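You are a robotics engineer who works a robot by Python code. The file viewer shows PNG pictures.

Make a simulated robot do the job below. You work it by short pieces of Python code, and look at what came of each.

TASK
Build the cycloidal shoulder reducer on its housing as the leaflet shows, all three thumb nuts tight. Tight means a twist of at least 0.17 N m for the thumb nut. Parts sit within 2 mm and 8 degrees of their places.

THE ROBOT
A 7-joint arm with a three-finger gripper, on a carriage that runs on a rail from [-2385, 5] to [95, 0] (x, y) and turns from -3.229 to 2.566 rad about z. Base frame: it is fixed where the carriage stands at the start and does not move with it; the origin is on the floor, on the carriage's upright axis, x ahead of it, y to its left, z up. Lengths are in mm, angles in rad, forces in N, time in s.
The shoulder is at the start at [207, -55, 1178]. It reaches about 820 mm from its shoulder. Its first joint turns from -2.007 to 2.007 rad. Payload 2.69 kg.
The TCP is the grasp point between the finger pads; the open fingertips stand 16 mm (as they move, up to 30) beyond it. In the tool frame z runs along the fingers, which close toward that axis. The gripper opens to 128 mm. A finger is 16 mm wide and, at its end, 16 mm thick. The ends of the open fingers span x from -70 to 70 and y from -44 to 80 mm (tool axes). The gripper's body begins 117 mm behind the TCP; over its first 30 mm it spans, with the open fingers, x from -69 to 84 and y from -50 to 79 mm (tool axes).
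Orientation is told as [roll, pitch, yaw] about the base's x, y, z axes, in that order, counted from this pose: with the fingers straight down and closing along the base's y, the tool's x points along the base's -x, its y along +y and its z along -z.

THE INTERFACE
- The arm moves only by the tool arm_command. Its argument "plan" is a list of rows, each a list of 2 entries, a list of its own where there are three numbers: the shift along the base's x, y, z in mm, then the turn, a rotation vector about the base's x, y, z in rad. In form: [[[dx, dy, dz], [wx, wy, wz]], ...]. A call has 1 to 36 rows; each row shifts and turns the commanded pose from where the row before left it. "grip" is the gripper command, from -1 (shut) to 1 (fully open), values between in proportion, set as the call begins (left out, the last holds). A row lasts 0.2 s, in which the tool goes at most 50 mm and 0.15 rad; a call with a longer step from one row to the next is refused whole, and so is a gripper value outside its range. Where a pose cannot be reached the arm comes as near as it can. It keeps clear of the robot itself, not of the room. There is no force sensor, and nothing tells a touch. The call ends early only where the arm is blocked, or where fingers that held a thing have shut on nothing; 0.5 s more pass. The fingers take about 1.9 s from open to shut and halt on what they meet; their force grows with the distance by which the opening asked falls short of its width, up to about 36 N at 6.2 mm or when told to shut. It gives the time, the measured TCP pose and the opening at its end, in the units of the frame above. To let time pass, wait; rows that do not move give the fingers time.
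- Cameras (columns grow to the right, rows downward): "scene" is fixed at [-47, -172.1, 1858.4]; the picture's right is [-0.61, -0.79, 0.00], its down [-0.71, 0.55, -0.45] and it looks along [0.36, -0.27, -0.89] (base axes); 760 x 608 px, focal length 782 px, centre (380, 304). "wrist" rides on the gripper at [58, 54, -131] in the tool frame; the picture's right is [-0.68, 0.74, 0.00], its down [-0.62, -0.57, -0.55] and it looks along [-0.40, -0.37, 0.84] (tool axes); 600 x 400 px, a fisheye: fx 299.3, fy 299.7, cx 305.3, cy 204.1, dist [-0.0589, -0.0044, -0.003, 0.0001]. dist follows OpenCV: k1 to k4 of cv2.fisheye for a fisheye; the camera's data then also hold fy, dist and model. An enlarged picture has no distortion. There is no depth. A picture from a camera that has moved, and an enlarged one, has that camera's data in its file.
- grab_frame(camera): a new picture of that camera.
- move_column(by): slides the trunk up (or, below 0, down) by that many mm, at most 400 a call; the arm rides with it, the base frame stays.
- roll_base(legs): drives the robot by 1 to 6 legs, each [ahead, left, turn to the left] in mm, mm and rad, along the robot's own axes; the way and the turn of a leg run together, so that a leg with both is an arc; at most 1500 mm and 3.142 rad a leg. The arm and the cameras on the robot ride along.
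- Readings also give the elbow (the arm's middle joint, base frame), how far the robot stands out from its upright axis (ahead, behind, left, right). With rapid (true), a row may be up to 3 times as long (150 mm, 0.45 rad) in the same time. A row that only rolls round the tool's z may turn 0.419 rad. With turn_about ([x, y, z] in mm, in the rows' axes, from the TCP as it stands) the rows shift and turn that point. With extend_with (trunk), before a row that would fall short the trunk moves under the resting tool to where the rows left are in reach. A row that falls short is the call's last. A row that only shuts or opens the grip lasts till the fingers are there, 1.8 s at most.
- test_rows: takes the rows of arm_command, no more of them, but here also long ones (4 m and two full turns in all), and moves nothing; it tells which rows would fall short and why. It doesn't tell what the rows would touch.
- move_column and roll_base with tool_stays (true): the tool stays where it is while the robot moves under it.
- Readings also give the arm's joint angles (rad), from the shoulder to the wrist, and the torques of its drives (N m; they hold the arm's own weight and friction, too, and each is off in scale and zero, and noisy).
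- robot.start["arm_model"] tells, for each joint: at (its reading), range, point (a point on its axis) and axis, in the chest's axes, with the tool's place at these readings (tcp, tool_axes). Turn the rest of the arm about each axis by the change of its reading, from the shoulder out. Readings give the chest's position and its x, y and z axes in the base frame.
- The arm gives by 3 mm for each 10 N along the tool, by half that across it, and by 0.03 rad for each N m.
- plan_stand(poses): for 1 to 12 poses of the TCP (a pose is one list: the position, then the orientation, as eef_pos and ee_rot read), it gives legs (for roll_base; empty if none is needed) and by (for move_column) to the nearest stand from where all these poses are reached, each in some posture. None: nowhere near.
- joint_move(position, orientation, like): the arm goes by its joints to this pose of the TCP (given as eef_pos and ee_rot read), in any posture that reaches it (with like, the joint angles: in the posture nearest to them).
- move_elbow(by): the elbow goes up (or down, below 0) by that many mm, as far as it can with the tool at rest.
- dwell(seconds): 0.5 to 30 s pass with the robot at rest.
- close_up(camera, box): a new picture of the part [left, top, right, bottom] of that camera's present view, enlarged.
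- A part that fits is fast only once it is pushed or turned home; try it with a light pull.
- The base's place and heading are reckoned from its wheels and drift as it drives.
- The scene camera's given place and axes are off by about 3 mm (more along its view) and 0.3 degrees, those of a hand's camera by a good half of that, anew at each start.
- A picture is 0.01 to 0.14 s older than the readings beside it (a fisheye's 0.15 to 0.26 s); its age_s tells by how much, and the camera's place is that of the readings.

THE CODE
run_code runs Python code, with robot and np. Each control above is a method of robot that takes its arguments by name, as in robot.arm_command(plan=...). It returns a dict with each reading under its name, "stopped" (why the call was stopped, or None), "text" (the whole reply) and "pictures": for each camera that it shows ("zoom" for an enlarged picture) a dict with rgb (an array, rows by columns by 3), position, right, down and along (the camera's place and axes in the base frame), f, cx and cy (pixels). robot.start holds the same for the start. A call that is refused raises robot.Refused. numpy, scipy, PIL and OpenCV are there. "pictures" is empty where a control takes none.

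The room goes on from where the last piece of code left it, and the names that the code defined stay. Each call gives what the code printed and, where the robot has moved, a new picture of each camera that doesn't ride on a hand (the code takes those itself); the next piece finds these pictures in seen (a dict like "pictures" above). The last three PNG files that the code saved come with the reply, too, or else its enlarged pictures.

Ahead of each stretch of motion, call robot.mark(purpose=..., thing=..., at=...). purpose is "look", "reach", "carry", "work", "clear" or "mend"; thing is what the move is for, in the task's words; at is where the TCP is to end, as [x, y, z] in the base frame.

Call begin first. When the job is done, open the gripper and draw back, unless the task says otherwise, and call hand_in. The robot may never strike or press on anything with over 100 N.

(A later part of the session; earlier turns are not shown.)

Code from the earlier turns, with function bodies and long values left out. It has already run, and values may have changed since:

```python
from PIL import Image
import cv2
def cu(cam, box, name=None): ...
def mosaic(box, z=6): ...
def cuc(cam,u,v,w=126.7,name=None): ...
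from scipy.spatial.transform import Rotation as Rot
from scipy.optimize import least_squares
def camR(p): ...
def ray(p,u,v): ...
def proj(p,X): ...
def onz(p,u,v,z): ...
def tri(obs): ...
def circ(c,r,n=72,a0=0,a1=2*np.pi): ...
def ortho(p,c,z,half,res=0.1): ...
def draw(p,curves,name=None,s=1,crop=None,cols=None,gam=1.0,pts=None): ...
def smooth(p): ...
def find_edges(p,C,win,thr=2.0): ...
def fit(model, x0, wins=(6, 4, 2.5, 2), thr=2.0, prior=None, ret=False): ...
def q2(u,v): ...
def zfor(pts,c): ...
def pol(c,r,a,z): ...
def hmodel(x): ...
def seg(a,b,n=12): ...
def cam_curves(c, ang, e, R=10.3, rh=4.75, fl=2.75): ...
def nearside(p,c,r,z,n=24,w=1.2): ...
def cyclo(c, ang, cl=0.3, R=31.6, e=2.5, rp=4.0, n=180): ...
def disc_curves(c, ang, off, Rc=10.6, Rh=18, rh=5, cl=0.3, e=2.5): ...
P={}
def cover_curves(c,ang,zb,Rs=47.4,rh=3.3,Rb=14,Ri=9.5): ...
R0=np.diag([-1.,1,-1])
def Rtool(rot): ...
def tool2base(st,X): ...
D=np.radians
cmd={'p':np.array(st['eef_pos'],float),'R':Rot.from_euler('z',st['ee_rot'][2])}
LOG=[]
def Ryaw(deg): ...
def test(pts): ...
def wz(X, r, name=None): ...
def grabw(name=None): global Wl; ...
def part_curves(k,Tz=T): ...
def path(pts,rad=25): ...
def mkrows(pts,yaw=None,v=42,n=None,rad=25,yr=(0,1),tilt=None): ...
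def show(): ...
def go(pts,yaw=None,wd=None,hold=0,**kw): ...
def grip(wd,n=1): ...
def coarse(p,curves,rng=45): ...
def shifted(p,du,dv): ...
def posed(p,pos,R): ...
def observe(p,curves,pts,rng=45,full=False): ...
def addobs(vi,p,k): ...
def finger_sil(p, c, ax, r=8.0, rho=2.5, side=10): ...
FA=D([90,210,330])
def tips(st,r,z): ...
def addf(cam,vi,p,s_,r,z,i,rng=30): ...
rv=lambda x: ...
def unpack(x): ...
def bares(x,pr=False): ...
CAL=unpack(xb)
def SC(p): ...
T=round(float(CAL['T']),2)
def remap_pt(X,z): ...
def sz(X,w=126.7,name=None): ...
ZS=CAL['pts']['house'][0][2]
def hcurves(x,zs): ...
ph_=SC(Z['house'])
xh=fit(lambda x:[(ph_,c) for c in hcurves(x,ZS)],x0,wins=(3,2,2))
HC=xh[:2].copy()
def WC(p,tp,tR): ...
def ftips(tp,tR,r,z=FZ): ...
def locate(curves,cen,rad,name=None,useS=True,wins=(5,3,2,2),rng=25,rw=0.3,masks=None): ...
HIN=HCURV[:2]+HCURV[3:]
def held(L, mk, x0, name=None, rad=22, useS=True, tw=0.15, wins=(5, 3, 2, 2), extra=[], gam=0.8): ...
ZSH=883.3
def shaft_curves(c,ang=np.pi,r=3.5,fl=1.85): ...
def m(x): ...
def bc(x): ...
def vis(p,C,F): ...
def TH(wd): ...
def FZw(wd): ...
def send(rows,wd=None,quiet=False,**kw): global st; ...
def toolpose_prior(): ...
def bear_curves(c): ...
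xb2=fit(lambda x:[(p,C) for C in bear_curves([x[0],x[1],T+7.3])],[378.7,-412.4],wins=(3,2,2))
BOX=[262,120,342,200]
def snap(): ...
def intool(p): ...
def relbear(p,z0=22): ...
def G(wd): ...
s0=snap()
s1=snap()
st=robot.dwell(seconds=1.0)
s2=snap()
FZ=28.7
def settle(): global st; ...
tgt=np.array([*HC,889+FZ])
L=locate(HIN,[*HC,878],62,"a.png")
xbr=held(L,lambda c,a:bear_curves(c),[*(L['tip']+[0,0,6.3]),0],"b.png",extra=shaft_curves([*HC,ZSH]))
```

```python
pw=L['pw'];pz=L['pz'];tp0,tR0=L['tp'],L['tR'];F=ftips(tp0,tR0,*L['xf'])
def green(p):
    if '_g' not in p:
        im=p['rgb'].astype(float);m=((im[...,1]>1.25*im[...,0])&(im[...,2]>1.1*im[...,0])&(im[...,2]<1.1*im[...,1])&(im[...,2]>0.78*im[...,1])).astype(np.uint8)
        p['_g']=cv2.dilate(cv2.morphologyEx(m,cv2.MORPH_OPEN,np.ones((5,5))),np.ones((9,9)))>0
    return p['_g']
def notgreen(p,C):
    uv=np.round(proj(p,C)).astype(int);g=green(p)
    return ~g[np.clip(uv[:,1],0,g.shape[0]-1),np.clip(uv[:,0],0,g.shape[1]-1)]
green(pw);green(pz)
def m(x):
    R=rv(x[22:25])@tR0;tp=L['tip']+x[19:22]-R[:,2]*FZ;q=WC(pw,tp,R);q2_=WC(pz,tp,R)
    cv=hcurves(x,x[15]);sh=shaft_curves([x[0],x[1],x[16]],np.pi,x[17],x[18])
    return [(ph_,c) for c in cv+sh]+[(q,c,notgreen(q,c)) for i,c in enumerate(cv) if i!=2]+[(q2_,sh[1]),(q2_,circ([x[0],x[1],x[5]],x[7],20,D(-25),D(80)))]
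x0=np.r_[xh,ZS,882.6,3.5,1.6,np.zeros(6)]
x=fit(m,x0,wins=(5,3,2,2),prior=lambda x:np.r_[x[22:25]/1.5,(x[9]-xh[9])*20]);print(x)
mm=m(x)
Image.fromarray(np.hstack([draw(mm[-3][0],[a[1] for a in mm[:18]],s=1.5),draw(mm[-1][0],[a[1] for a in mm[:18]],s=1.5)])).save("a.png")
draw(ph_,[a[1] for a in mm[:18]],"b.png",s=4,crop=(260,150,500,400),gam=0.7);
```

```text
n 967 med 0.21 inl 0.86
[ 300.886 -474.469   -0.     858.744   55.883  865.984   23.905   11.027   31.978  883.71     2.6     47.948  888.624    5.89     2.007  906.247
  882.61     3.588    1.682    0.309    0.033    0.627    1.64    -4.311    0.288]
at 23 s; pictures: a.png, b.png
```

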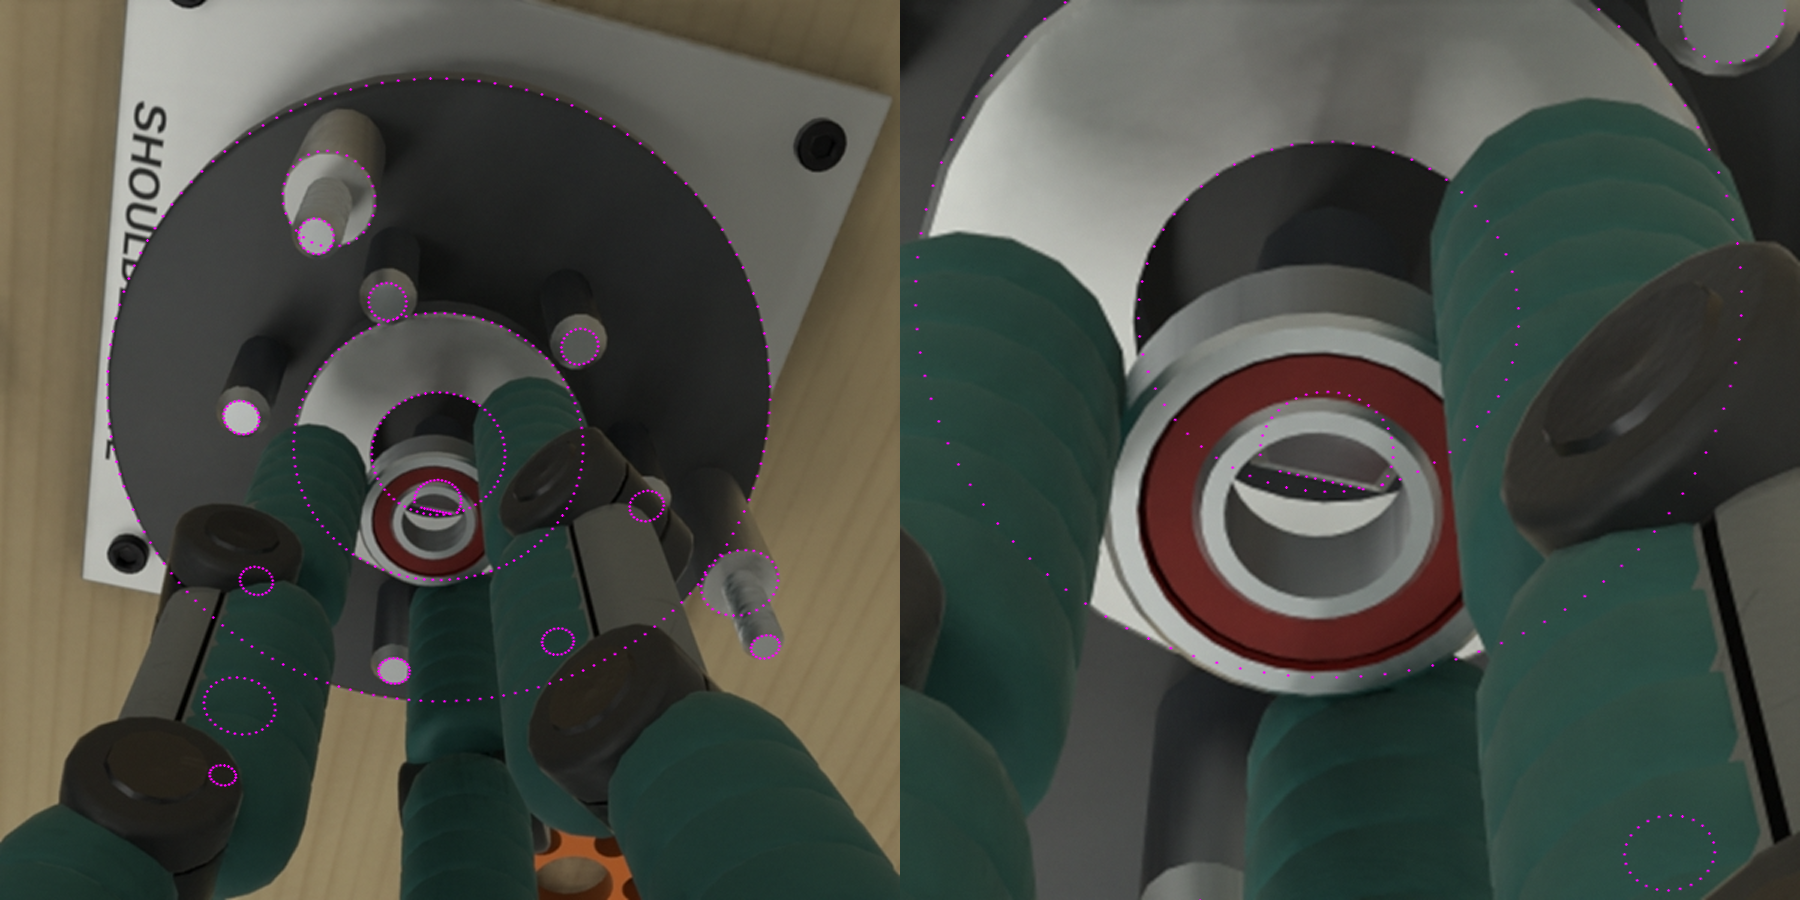

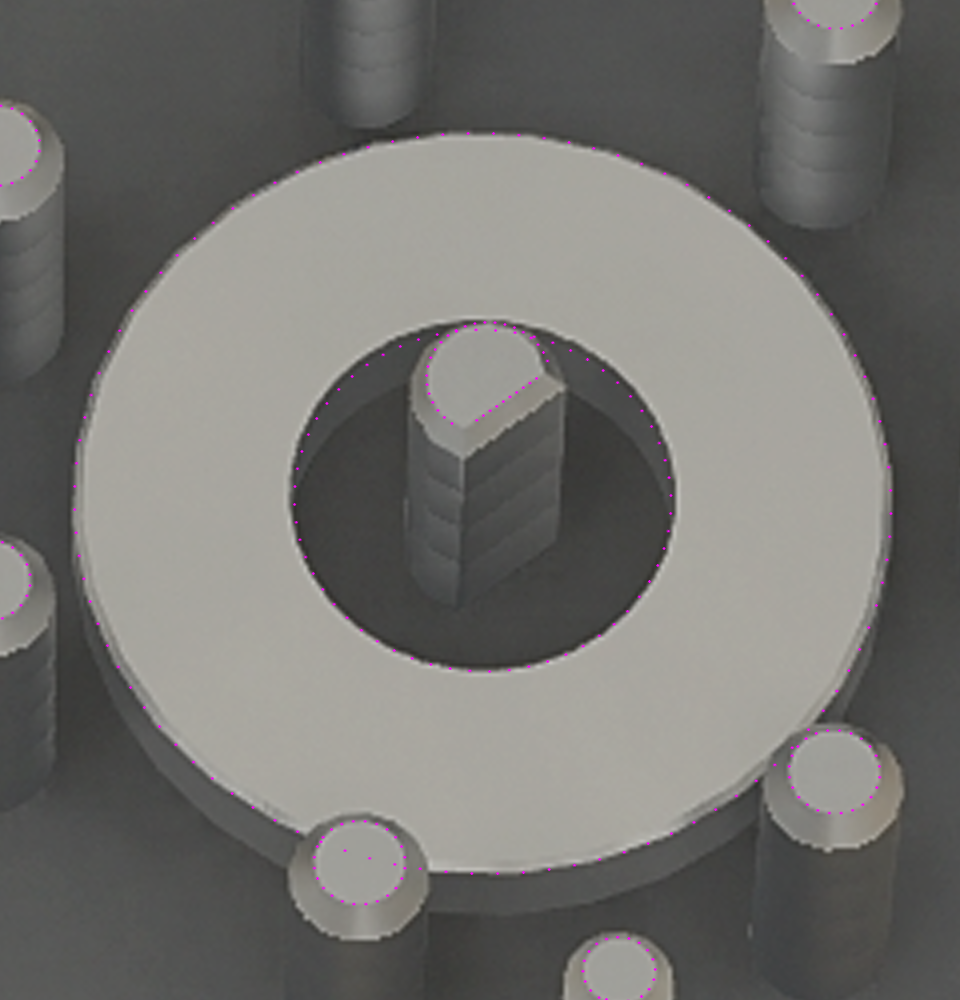

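```python
xh=x[:15].copy();ZS=x[15];ZSH=x[16];HC=xh[:2].copy();HCURV=hcurves(xh,ZS);HIN=HCURV[:2]+HCURV[3:];HOUT=HCURV[:1]+HCURV[3:]
def shaft_curves(c,ang=np.pi,r=3.59,fl=1.68):
    al=np.arccos(fl/r)
    return [circ(c,r,24,ang+al+0.15,ang+2*np.pi-al-0.05),seg(pol(c,r,ang-al,c[2]),pol(c,r,ang+al,c[2]),14)[2:-2]]
LL=[]
def locate(curves,cen,rad,name=None,useS=True,wins=(5,3,2,2),rng=25,rw=0.3):
    grabw();tp0,tR0=toolpose_prior()
    tc=tp0+tR0[:,2]*FZ
    pw=wz(cen,rad);pf=wz(tc,st['grip_width']/2+24);ps=sz(tc);green(pw)
    r0=st['grip_width']/2+8
    qf=WC(pf,tp0,tR0)
    xf=fit(lambda x:[(qf,finger_sil(qf,c,tR0[:,2],7.97)) for c in ftips(tp0,tR0,x[0],x[1])],[r0,FZw(st['grip_width'])],wins=(6,3,2))
    def pose(x):
        R=rv(x[3:6])@tR0;return tc+x[:3]-R[:,2]*FZ,R
    q=WC(pw,tp0,tR0);du,dv=coarse(q,curves,rng);c0=np.vstack(curves).mean(0);t1=proj(q,c0)[0]+[du,dv]
    if useS:
        du,dv=coarse(ps,[finger_sil(ps,c,tR0[:,2],7.88) for c in ftips(tp0,tR0,*xf)],10);t2=proj(ps,tc)[0]+[du,dv]
    x0=least_squares(lambda x:np.r_[proj(WC(pw,tp0+x,tR0),c0)[0]-t1,(proj(ps,tc+x)[0]-t2) if useS else [],x],np.zeros(3)).x
    def m(x):
        tp,tR=pose(x);q=WC(pw,tp,tR)
        return [(q,c,notgreen(q,c)) for c in curves]+([(ps,finger_sil(ps,c,tR[:,2],7.88)) for c in ftips(tp,tR,*xf)] if useS else [])
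    x=fit(m,[*x0,0,0,0],wins=wins,prior=lambda x:np.r_[x[:3]/1.0,x[3:]/rw])
    tp,tR=pose(x);tilt=Rot.from_matrix(tR@R0.T@Ryaw(cmd['yaw']).as_matrix().T).as_rotvec();tip=tp+tR[:,2]*FZ
    print('tip',tip.round(2),'tip-cmd',(tip+[0,0,FZ]-cmd['p']).round(2),'rot-cmd mrad',(tilt*1000).round(1),'corr',x.round(2),'fing',xf.round(2))
    L=dict(tp=tp,tR=tR,tip=tip,off=tip+[0,0,FZ]-cmd['p'],pw=WC(pw,tp,tR),pf=WC(pf,tp,tR),ps=ps,xf=xf,tilt=tilt,cmd=cmd['p'].copy(),yaw=cmd['yaw'],q=st['joint angles'],li=len(LOG));LL.append(L)
    if name:
        a=draw(L['pw'],curves+[finger_sil(L['pw'],c,tR[:,2],7.97) for c in ftips(tp,tR,*xf)],gam=0.8);b=draw(ps,[finger_sil(ps,c,tR[:,2],7.88) for c in ftips(tp,tR,*xf)],s=2,crop=(230,154,530,454),gam=0.8)
        Image.fromarray(np.hstack([a,b])).save(name)
    return L
L=locate(HIN,[*HC,878],62,rw=1)
xbr=held(L,lambda c,a:bear_curves(c),[*(L['tip']+[0,0,6.3]),0]);e=xbr[:2]-HC;print('err',e)
go([cmd['p']+[-e[0],-e[1],883.6+7-xbr[2]]],v=3);settle()
L=locate(HIN,[*HC,878],62,rw=1)
xbr=held(L,lambda c,a:bear_curves(c),[*(L['tip']+[0,0,6.3]),0],"b.png",extra=shaft_curves([*HC,ZSH]));e=xbr[:2]-HC;print('err',e)
```

```text
n 99 med 0.4 inl 0.7
  n 445 med 0.28 inl 0.73
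tip [ 302.88 -473.51  887.82] tip-cmd [ 2.01  0.97 -1.18] rot-cmd mrad [2.8 3.  3.3] corr [ 0.56  0.01  0.47  1.52 -0.94  0.19] fing [18.49 28.68]
  n 156 med 0.26 inl 0.9
held [ 302.72 -473.6   893.73] ang 0.0 tilt [-1.1  5.7] rel tip [-0.17 -0.09  5.92]
err [1.833 0.87 ]
t 23.3 cmd [ 299.05 -475.35  914.57] -124.3 meas [299.2, -474.8, 913.5] [-0.004, -0.002] -124.16 w 21.7 
   q [0.361, 0.606, 0.707, 2.028, -0.129, 0.473, 0.632] tau [1.11, -0.11, -7.66, -2.8, 0.01, -0.14, 0.33] chest 1197.4
  n 101 med 0.43 inl 0.65
  n 473 med 0.29 inl 0.77
tip [ 299.74 -474.15  885.11] tip-cmd [ 0.69  1.2  -0.76] rot-cmd mrad [2.8 3.  3.1] corr [ 0.33  0.12  0.15  1.68 -0.1   0.15] fing [18.48 28.64]
  n 159 med 0.26 inl 0.9
held [ 299.63 -474.22  891.14] ang -0.0 tilt [-0.7  5.9] rel tip [-0.1  -0.07  6.03]
err [-1.252  0.249]
at 24 s; pictures: scene, b.png
```

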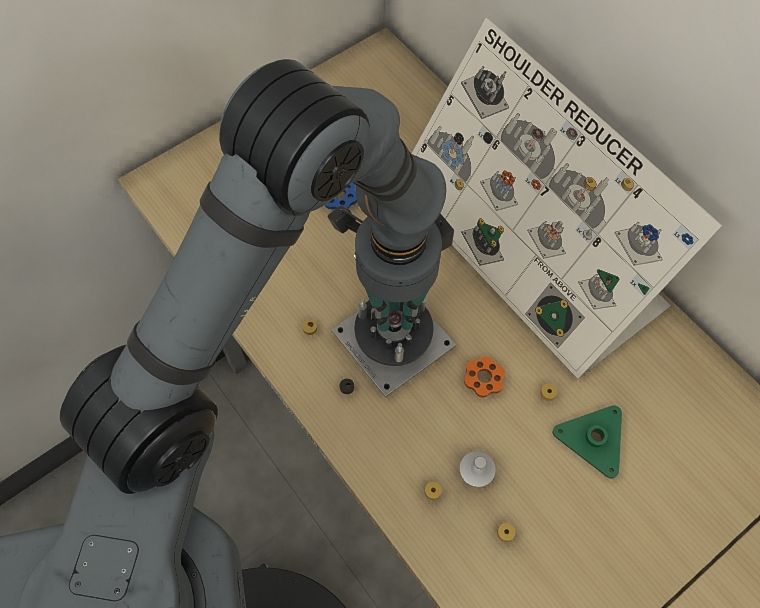

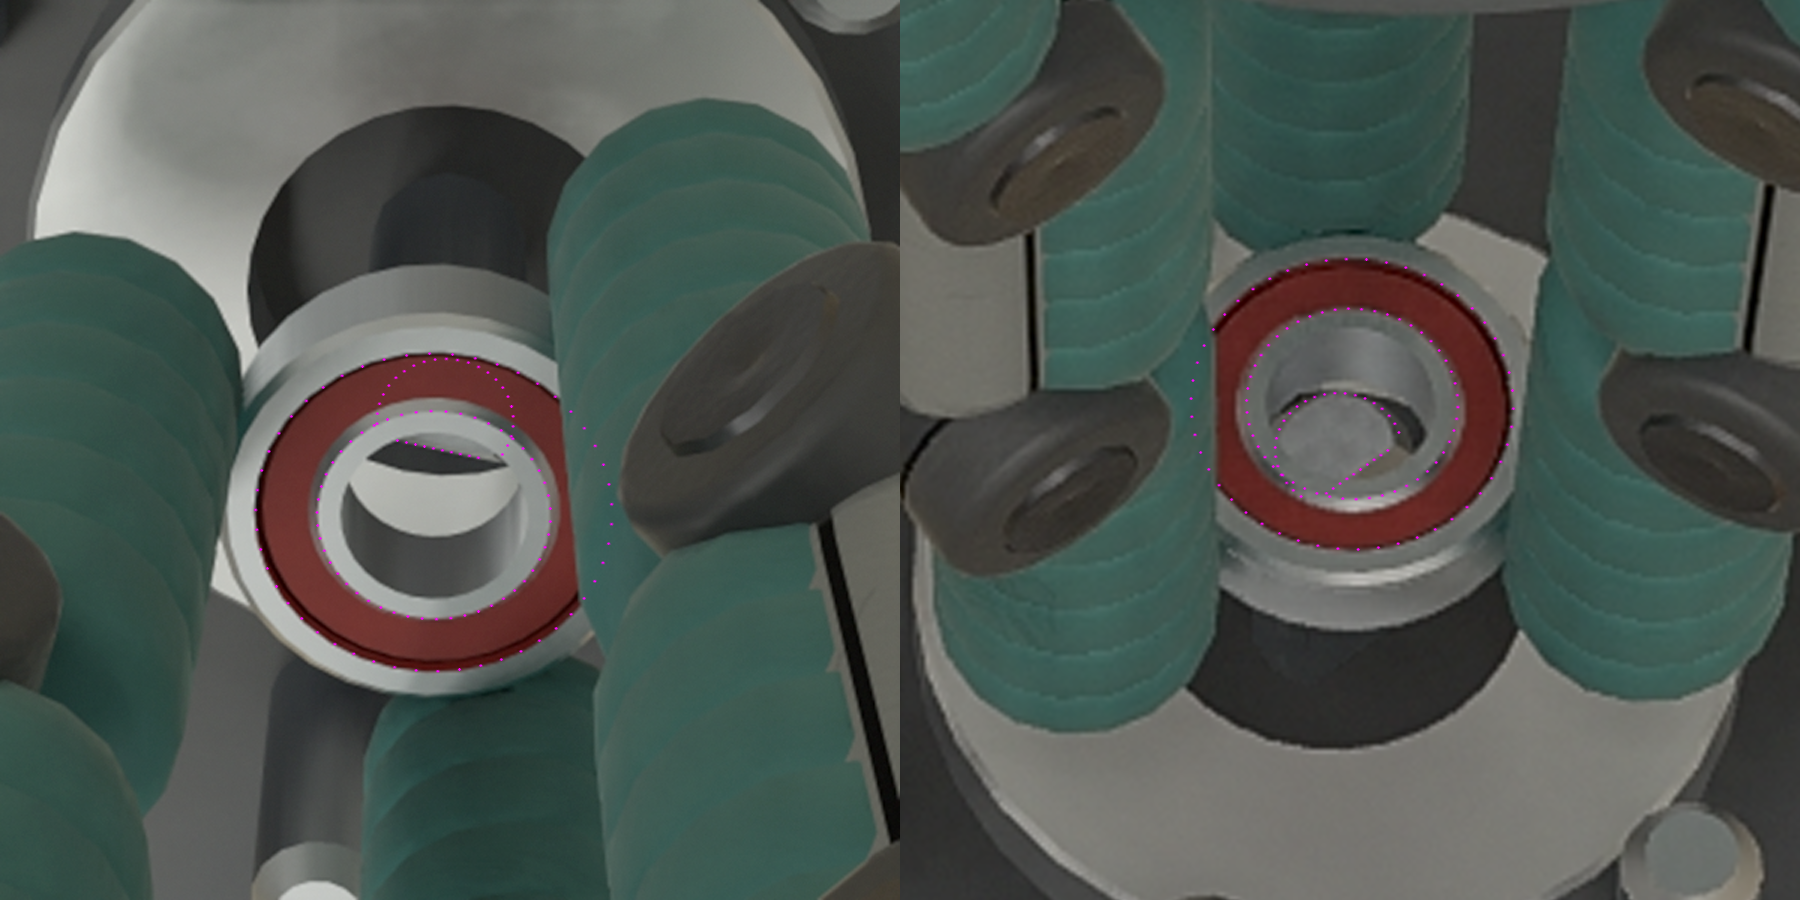

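```python
def meas_bear(name="b.png"):
    global L,xbr,e
    settle();L=locate(HIN,[*HC,878],62,rw=1)
    xbr=held(L,lambda c,a:bear_curves(c),[*(L['tip']+[0,0,6.0]),0],name,extra=shaft_curves([*HC,ZSH]));e=xbr[:2]-HC;print('err',e)
go([cmd['p']+[-e[0],-e[1],-1.2]],n=2);meas_bear()
```

```text
t 24.5 cmd [ 300.3  -475.6   913.37] -124.3 meas [299.3, -476.4, 912.8] [-0.004, -0.002] -124.16 w 21.7 
   q [0.361, 0.604, 0.71, 2.021, -0.131, 0.476, 0.637] tau [0.97, -0.77, -7.79, -3.55, -0.13, 0.02, 0.33] chest 1197.4
  n 100 med 0.33 inl 0.69
  n 460 med 0.29 inl 0.74
tip [ 301.36 -475.32  884.49] tip-cmd [ 1.07  0.28 -0.18] rot-cmd mrad [2.7 2.9 3.1] corr [ 1.15 -0.13  0.44  1.53 -1.15  0.82] fing [18.47 28.76]
  n 160 med 0.26 inl 0.89
held [ 301.19 -475.4   890.38] ang -0.0 tilt [-1.1  7.7] rel tip [-0.17 -0.08  5.89]
err [ 0.304 -0.935]
at 25 s; pictures: scene, b.png
```

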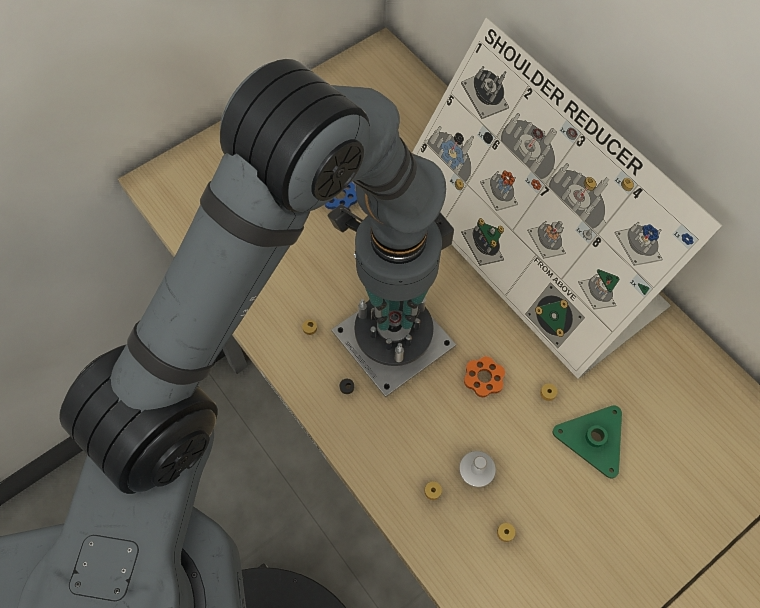

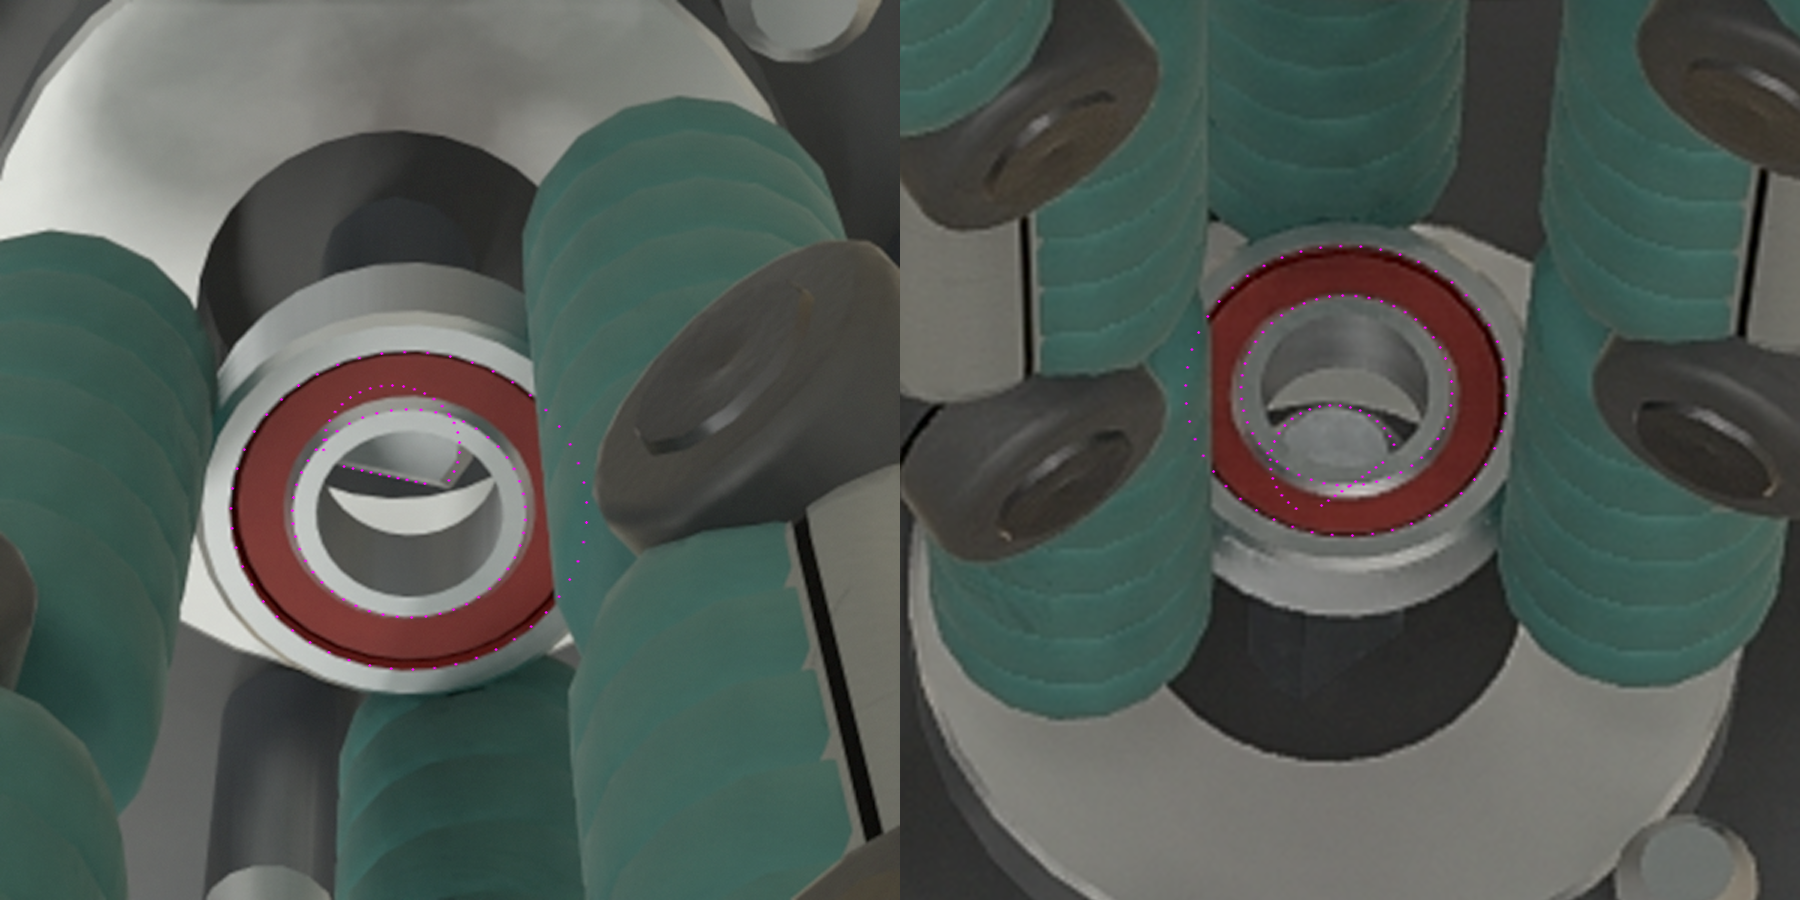

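```python
go([[299.9,-475.05,cmd['p'][2]-0.5],[299.9,-475.05,cmd['p'][2]-5]],n=4,rad=0.5);meas_bear()
```

```text
t 26.1 cmd [ 299.9  -475.05  908.37] -124.3 meas [300.5, -475.5, 907.4] [-0.004, -0.002] -124.16 w 21.7 
   q [0.36, 0.607, 0.726, 2.023, -0.126, 0.457, 0.641] tau [0.58, -0.76, -7.4, -3.35, 0.07, -0.2, 0.38] chest 1197.4
  n 102 med 0.5 inl 0.68
  n 462 med 0.34 inl 0.76
tip [ 301.01 -474.8   878.9 ] tip-cmd [ 1.11  0.25 -0.77] rot-cmd mrad [2.1 3.3 3.6] corr [ 0.51 -0.34  0.11  0.7  -1.93  1.57] fing [18.5  28.62]
  n 157 med 0.26 inl 0.89
held [ 300.88 -474.86  884.88] ang 0.0 tilt [-0.8  7.3] rel tip [-0.13 -0.06  5.98]
err [-0.005 -0.396]
at 27 s; pictures: scene, b.png
```

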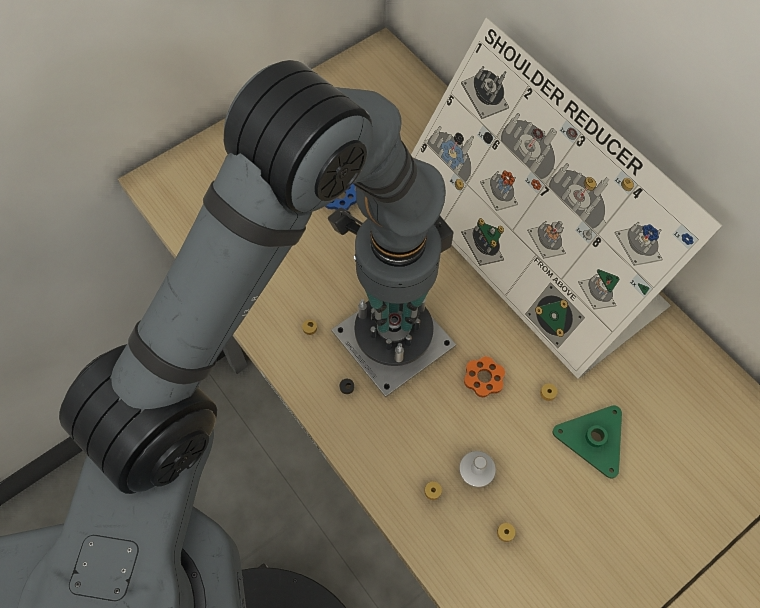

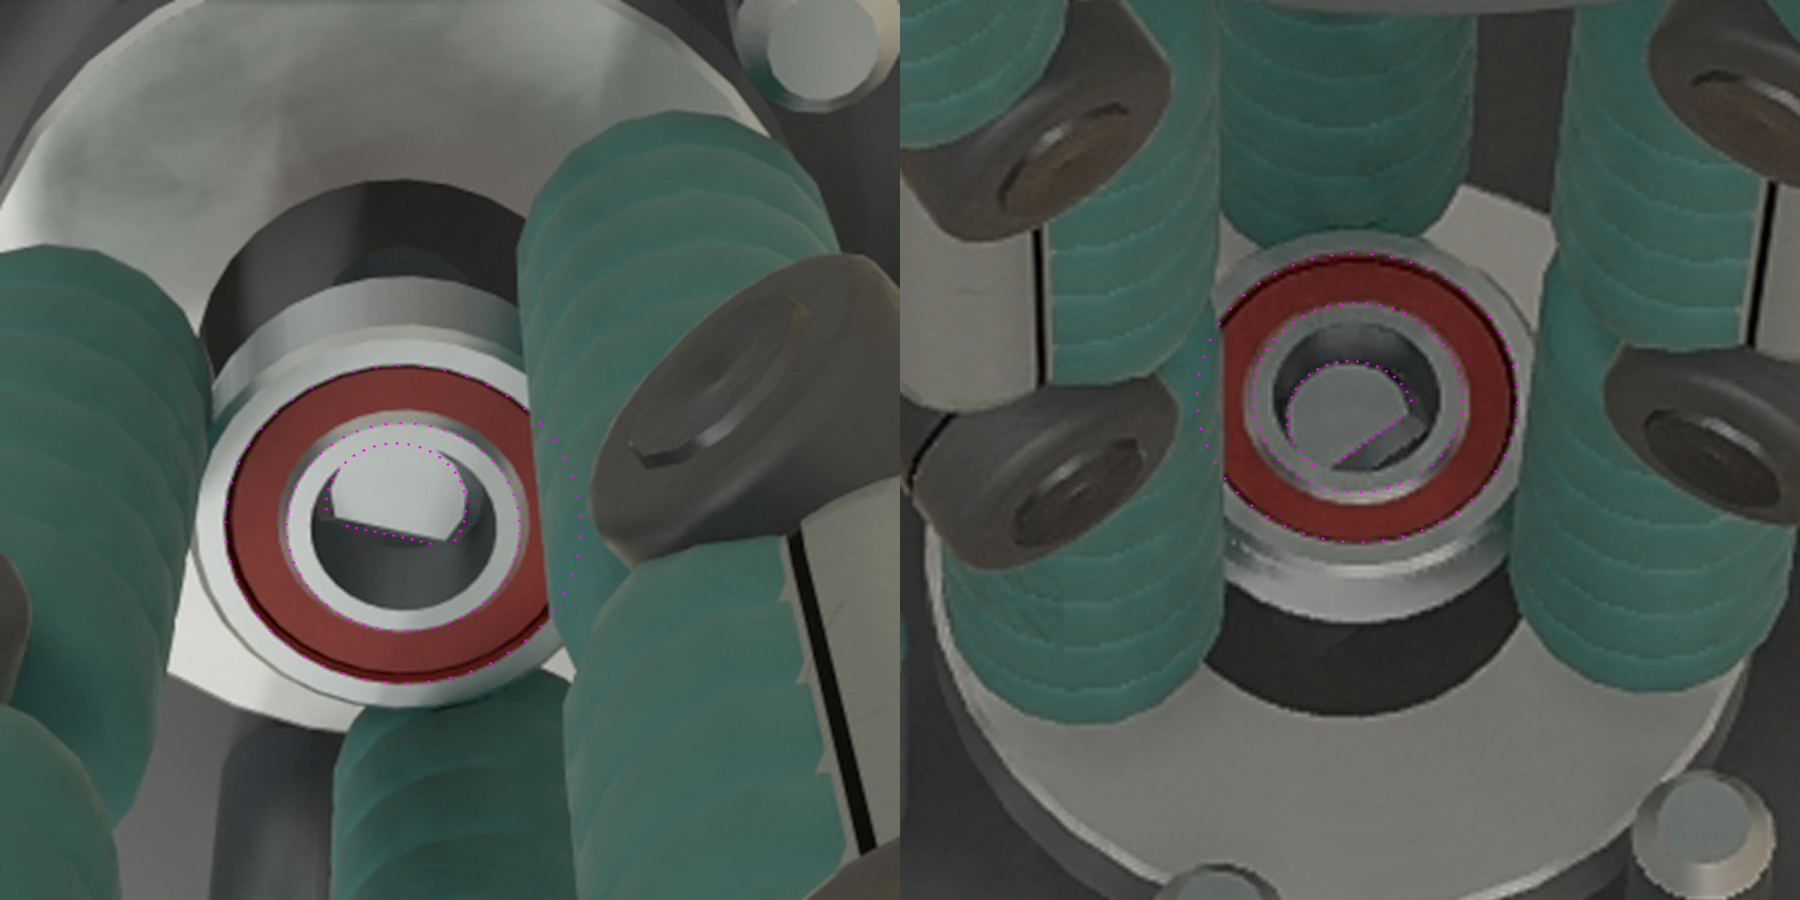

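```python
go([cmd['p']+[0,0.25,-12.2]],v=5)
robot.mark(purpose="clear",thing="bearing",at=list(map(float,cmd['p'])))
grip(24.2,2);settle()
L=locate(HIN,[*HC,878],62,"a.png",rw=1)
pz=WC(wz([*HC,868],22),L['tp'],L['tR'])
cv=bear_curves([*HC,866.1])+shaft_curves([*HC,ZSH])
Image.fromarray(np.hstack([draw(pz,cv,s=1.5,gam=.8),draw(L['ps'],cv,s=4,crop=(268,192,493,417),gam=.8)])).save("b.png")
```

```text
t 27.7 cmd [ 299.9  -474.8   896.17] -124.3 meas [299.5, -473.7, 896.2] [-0.003, -0.002] -124.16 w 21.7 
   q [0.354, 0.613, 0.763, 2.018, -0.117, 0.421, 0.649] tau [0.79, -0.54, -7.43, -2.62, 0.13, -0.17, 0.28] chest 1197.4
t 28.2 cmd [ 299.9  -474.8   896.17] -124.3 meas [299.6, -473.8, 896.4] [-0.003, -0.002] -124.16 w 23.9 
   q [0.354, 0.613, 0.761, 2.018, -0.115, 0.421, 0.649] tau [0.98, -0.69, -7.72, -2.4, -0.02, -0.06, 0.34] chest 1197.4
  n 111 med 0.43 inl 0.63
  n 426 med 0.32 inl 0.71
tip [ 300.99 -474.73  867.42] tip-cmd [ 1.09  0.07 -0.05] rot-cmd mrad [2.6 4.7 3.6] corr [ 1.4  -0.83  0.13  1.56  0.94  1.54] fing [19.96 29.12]
at 29 s; pictures: scene, a.png, b.png
```

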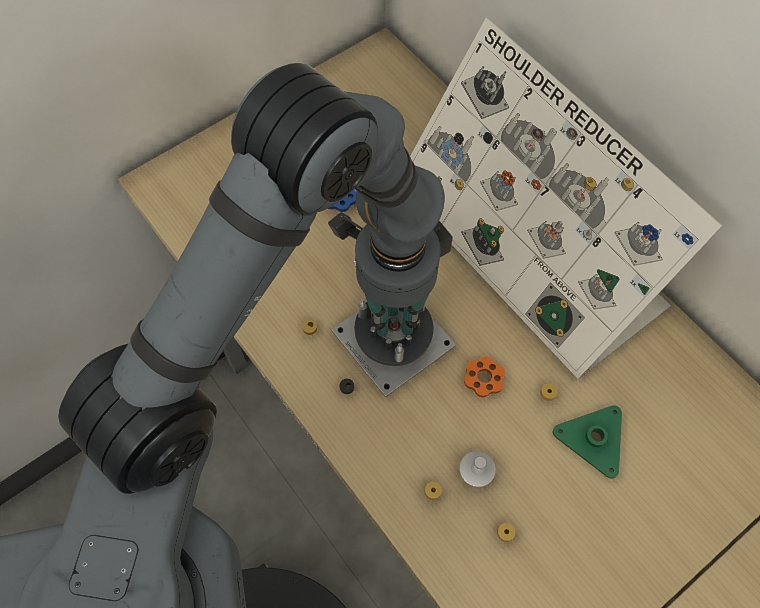

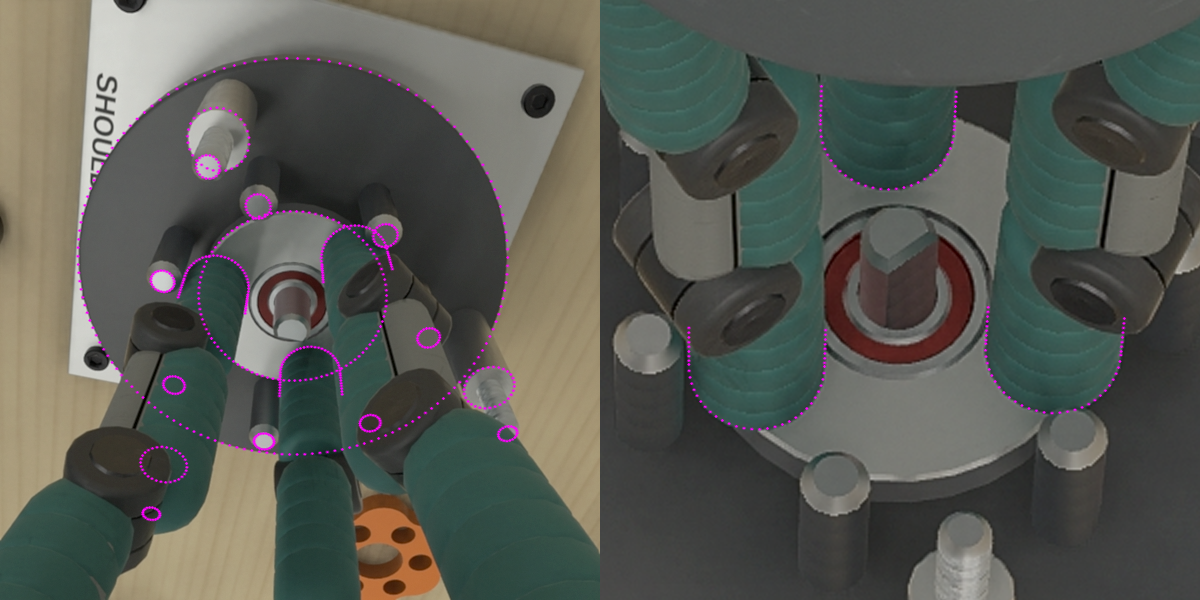

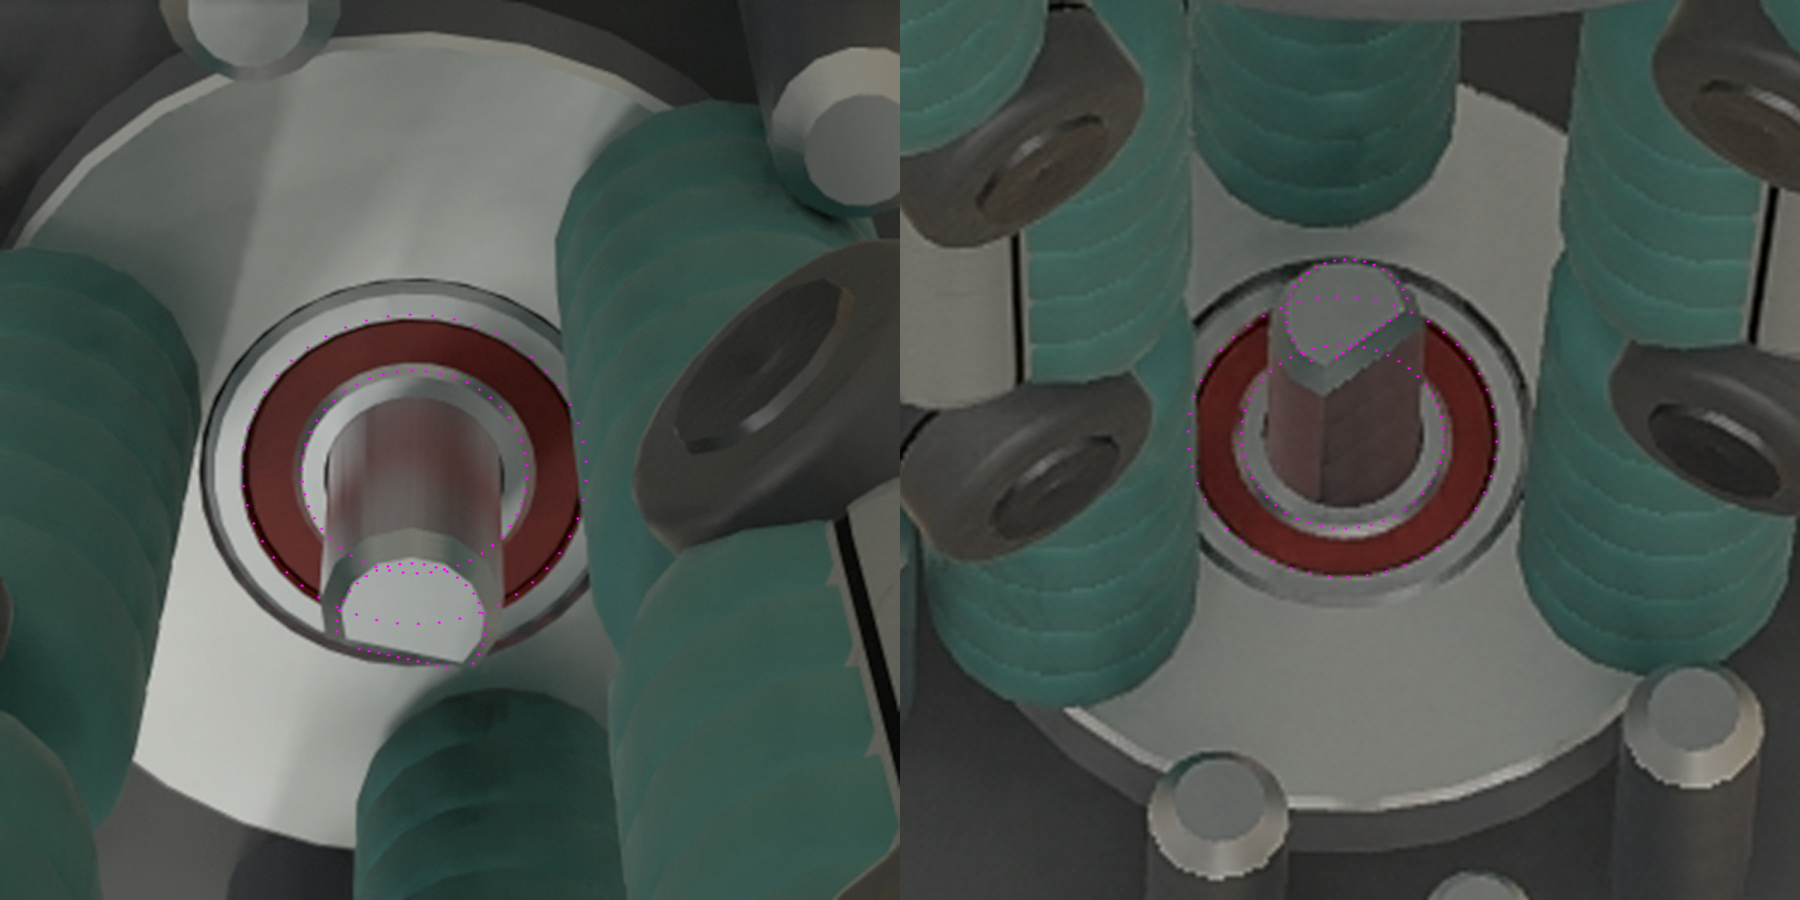

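```python
PINS=np.array([pol(HC,32,np.pi+k*2*np.pi/7,0)[:2] for k in range(7)])
def clear(c,r,yaw): return min(np.linalg.norm(PINS-pol(c,r,D(90+yaw+120*k),0)[:2],axis=1).min() for k in range(3))-12
for y in range(-150,-88,3): print(y,round(clear(HC+[-2.5,0],18.5,y),2),round(clear(HC+[2.5,0],18.5,y),2))
p=sz([*P['brass'][:2],T+8]);x0=P['brass'].copy()
P['brass']=fit(lambda x:[(p,l) for l in cam_curves([x[0],x[1],T+8],*x[2:7])+[nearside(p,x,x[4],x[7])]],x0,wins=(4,3,2,2));print(P['brass'],P['brass']-x0)
draw(p,part_curves('brass'),"a.png");
```

```text
-150 -1.0 3.87
-147 -0.93 3.19
-144 -0.73 2.59
-141 -0.41 2.07
-138 0.04 1.65
-135 0.58 1.27
-132 1.21 0.67
-129 1.91 0.16
-126 2.68 -0.24
-123 3.39 -0.53
-120 3.83 -0.7
-117 3.07 -0.73
-114 2.36 -0.63
-111 1.72 -0.39
-108 1.17 -0.04
-105 0.71 0.42
-102 0.36 0.98
-99 0.12 1.63
-96 0.01 2.34
-93 0.03 3.12
-90 0.17 3.94
  n 120 med 0.05 inl 0.97
[ 388.264 -387.453    2.037   -2.535   10.498    4.625    2.756  819.489] [-0.628  0.894 -0.022 -0.015 -0.008 -0.003  0.006  0.033]
at 29 s; pictures: a.png
```

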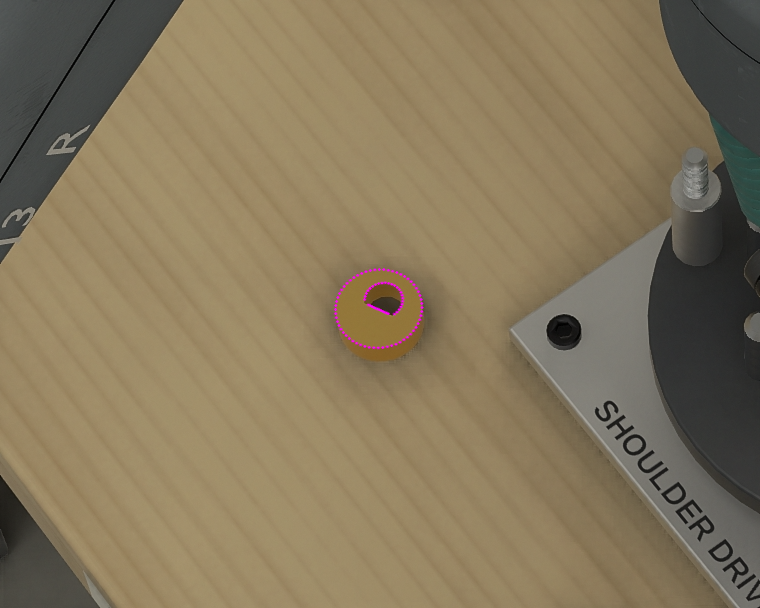

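```python
c=P['brass'][:2]
robot.mark(purpose="reach",thing="brass eccentric cam",at=[float(c[0]),float(c[1]),849.5])
go([[*cmd['p'][:2],922]],v=20,n=2) if False else None
rows=mkrows([[*cmd['p'][:2],950],[c[0]-0.3,c[1],950],[c[0]-0.3,c[1],872]],yaw=-184.3,rad=22,v=36,yr=(0.17,0.95))
send(rows)
go([[c[0]-0.3,c[1],849.6]],wd=31,v=10);settle()
FZ=FZw(31)
L=locate(part_curves('brass'),[*c,T+8],40,"a.png")
print(L['tip'][:2]-c)
```

```text
t 31.6 cmd [ 387.96 -387.45  872.  ] -184.3 meas [388.8, -387.8, 871.2] [-0.002, -0.003] 175.38 w 23.9 
   q [-0.051, 0.836, 0.806, 2.115, -0.075, 0.26, 1.927] tau [0.43, 0.09, -7.38, -1.33, -0.01, -0.1, 0.33] chest 1197.4
t 32.8 cmd [ 387.96 -387.45  849.6 ] -184.3 meas [387.3, -384.9, 849.3] [-0.002, -0.003] 175.38 w 31.1 
   q [-0.059, 0.848, 0.881, 2.094, -0.065, 0.195, 1.944] tau [0.5, -0.68, -6.65, -1.68, 0.16, -0.68, 0.28] chest 1199.4
  n 109 med 0.68 inl 0.51
  n 211 med 0.25 inl 0.76
tip [ 388.19 -385.48  819.88] tip-cmd [ 0.22  1.97 -0.32] rot-cmd mrad [ 2.   2.2 -2.9] corr [ 0.49 -0.77 -0.19  0.01 -0.    3.97] fing [23.37 29.6 ]
[-0.077  1.969]
at 33 s; pictures: scene, a.png
```

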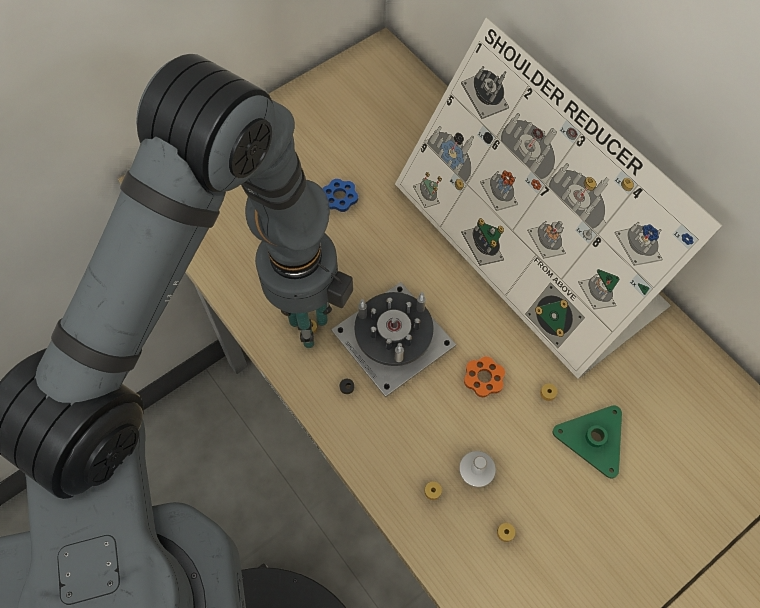

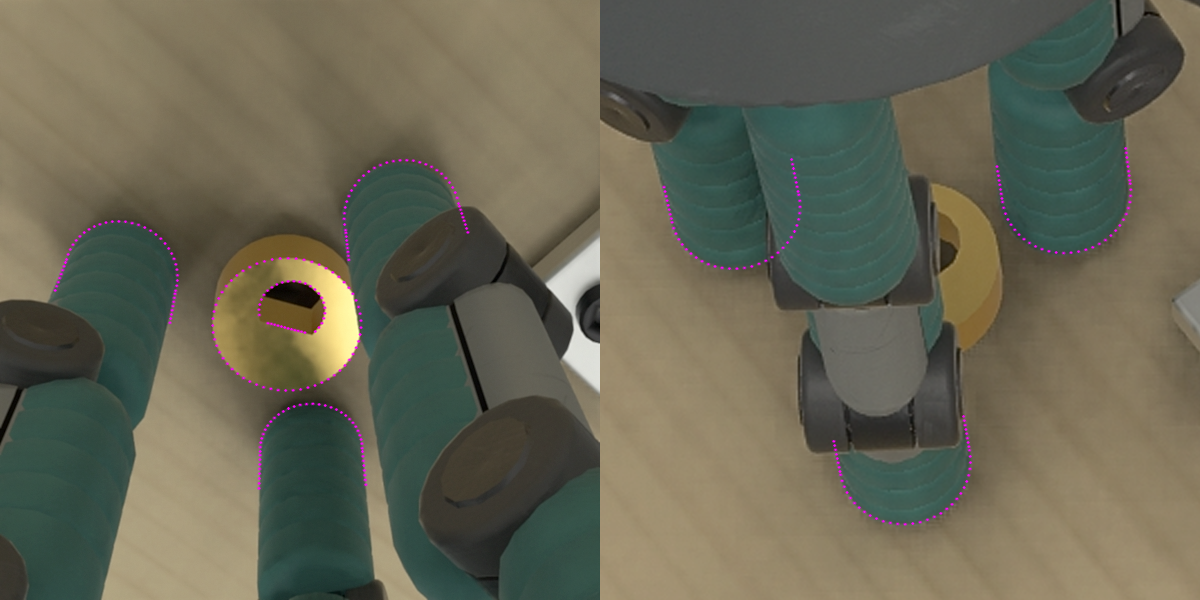

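```python
grip(18.7,2);FZ=28.7
OFF=np.array([1.1,0.45,-0.6])
cb=HC+[-2.5,0]
robot.mark(purpose="carry",thing="brass eccentric cam",at=[float(cb[0]),float(cb[1]),896.0])
tgt=np.array([*cb,886.5+FZ])-OFF
go([[*cmd['p'][:2],948],[*tgt[:2],948],tgt],yaw=-121,rad=22,v=30,yr=(0.12,0.85))
def meas_cam(k,name="b.png",dz=7.0,ang=np.pi):
    global L,xc,e
    settle();L=locate(HIN if k=='brass' else HOUT,[*HC,878],62,rw=1)
    xc=held(L,lambda c,a:cam_curves(c,a,*P[k][3:7]),[*(L['tip']+[0,0,dz]),ang],name,extra=shaft_curves([*HC,ZSH]),wins=(9,6,4,3,2,2))
    e=pol(xc,P[k][3],xc[3],0)[:2]-HC;print('hole err',e,'ang err',np.degrees(xc[3])-180,'bottom',xc[2]-8)
meas_cam('brass')
```

```text
t 34.3 cmd [ 387.96 -387.45  849.6 ] -184.3 meas [388.5, -387.4, 850.2] [0.0, 0.001] 175.5 w 20.8 
   q [-0.058, 0.848, 0.883, 2.096, -0.047, 0.188, 1.929] tau [2.05, -0.09, -6.59, -1.38, -0.15, -0.17, 0.34] chest 1199.3
t 37.4 cmd [ 297.29 -474.92  915.8 ] -121.0 meas [296.0, -476.5, 915.7] [-0.006, 0.002] -121.12 w 20.8 
   q [0.363, 0.614, 0.705, 2.023, -0.131, 0.485, 0.569] tau [0.75, -0.73, -7.76, -2.77, 0.05, -0.07, 0.35] chest 1198.5
  n 96 med 0.47 inl 0.66
  n 485 med 0.27 inl 0.78
tip [ 296.91 -474.83  886.68] tip-cmd [-0.38  0.09 -0.42] rot-cmd mrad [ 5.7  2.9 -3.6] corr [ 0.57  0.31 -0.41  0.15 -1.1  -0.42] fing [18.09 28.68]
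  n 117 med 0.22 inl 0.92
held [ 296.82 -474.94  894.01] ang 180.85 tilt [-5.7 -1.5] rel tip [-0.09 -0.12  7.33]
hole err [-1.535 -0.436] ang err 0.8482274425827541 bottom 886.006575163189
at 38 s; pictures: scene, b.png
```

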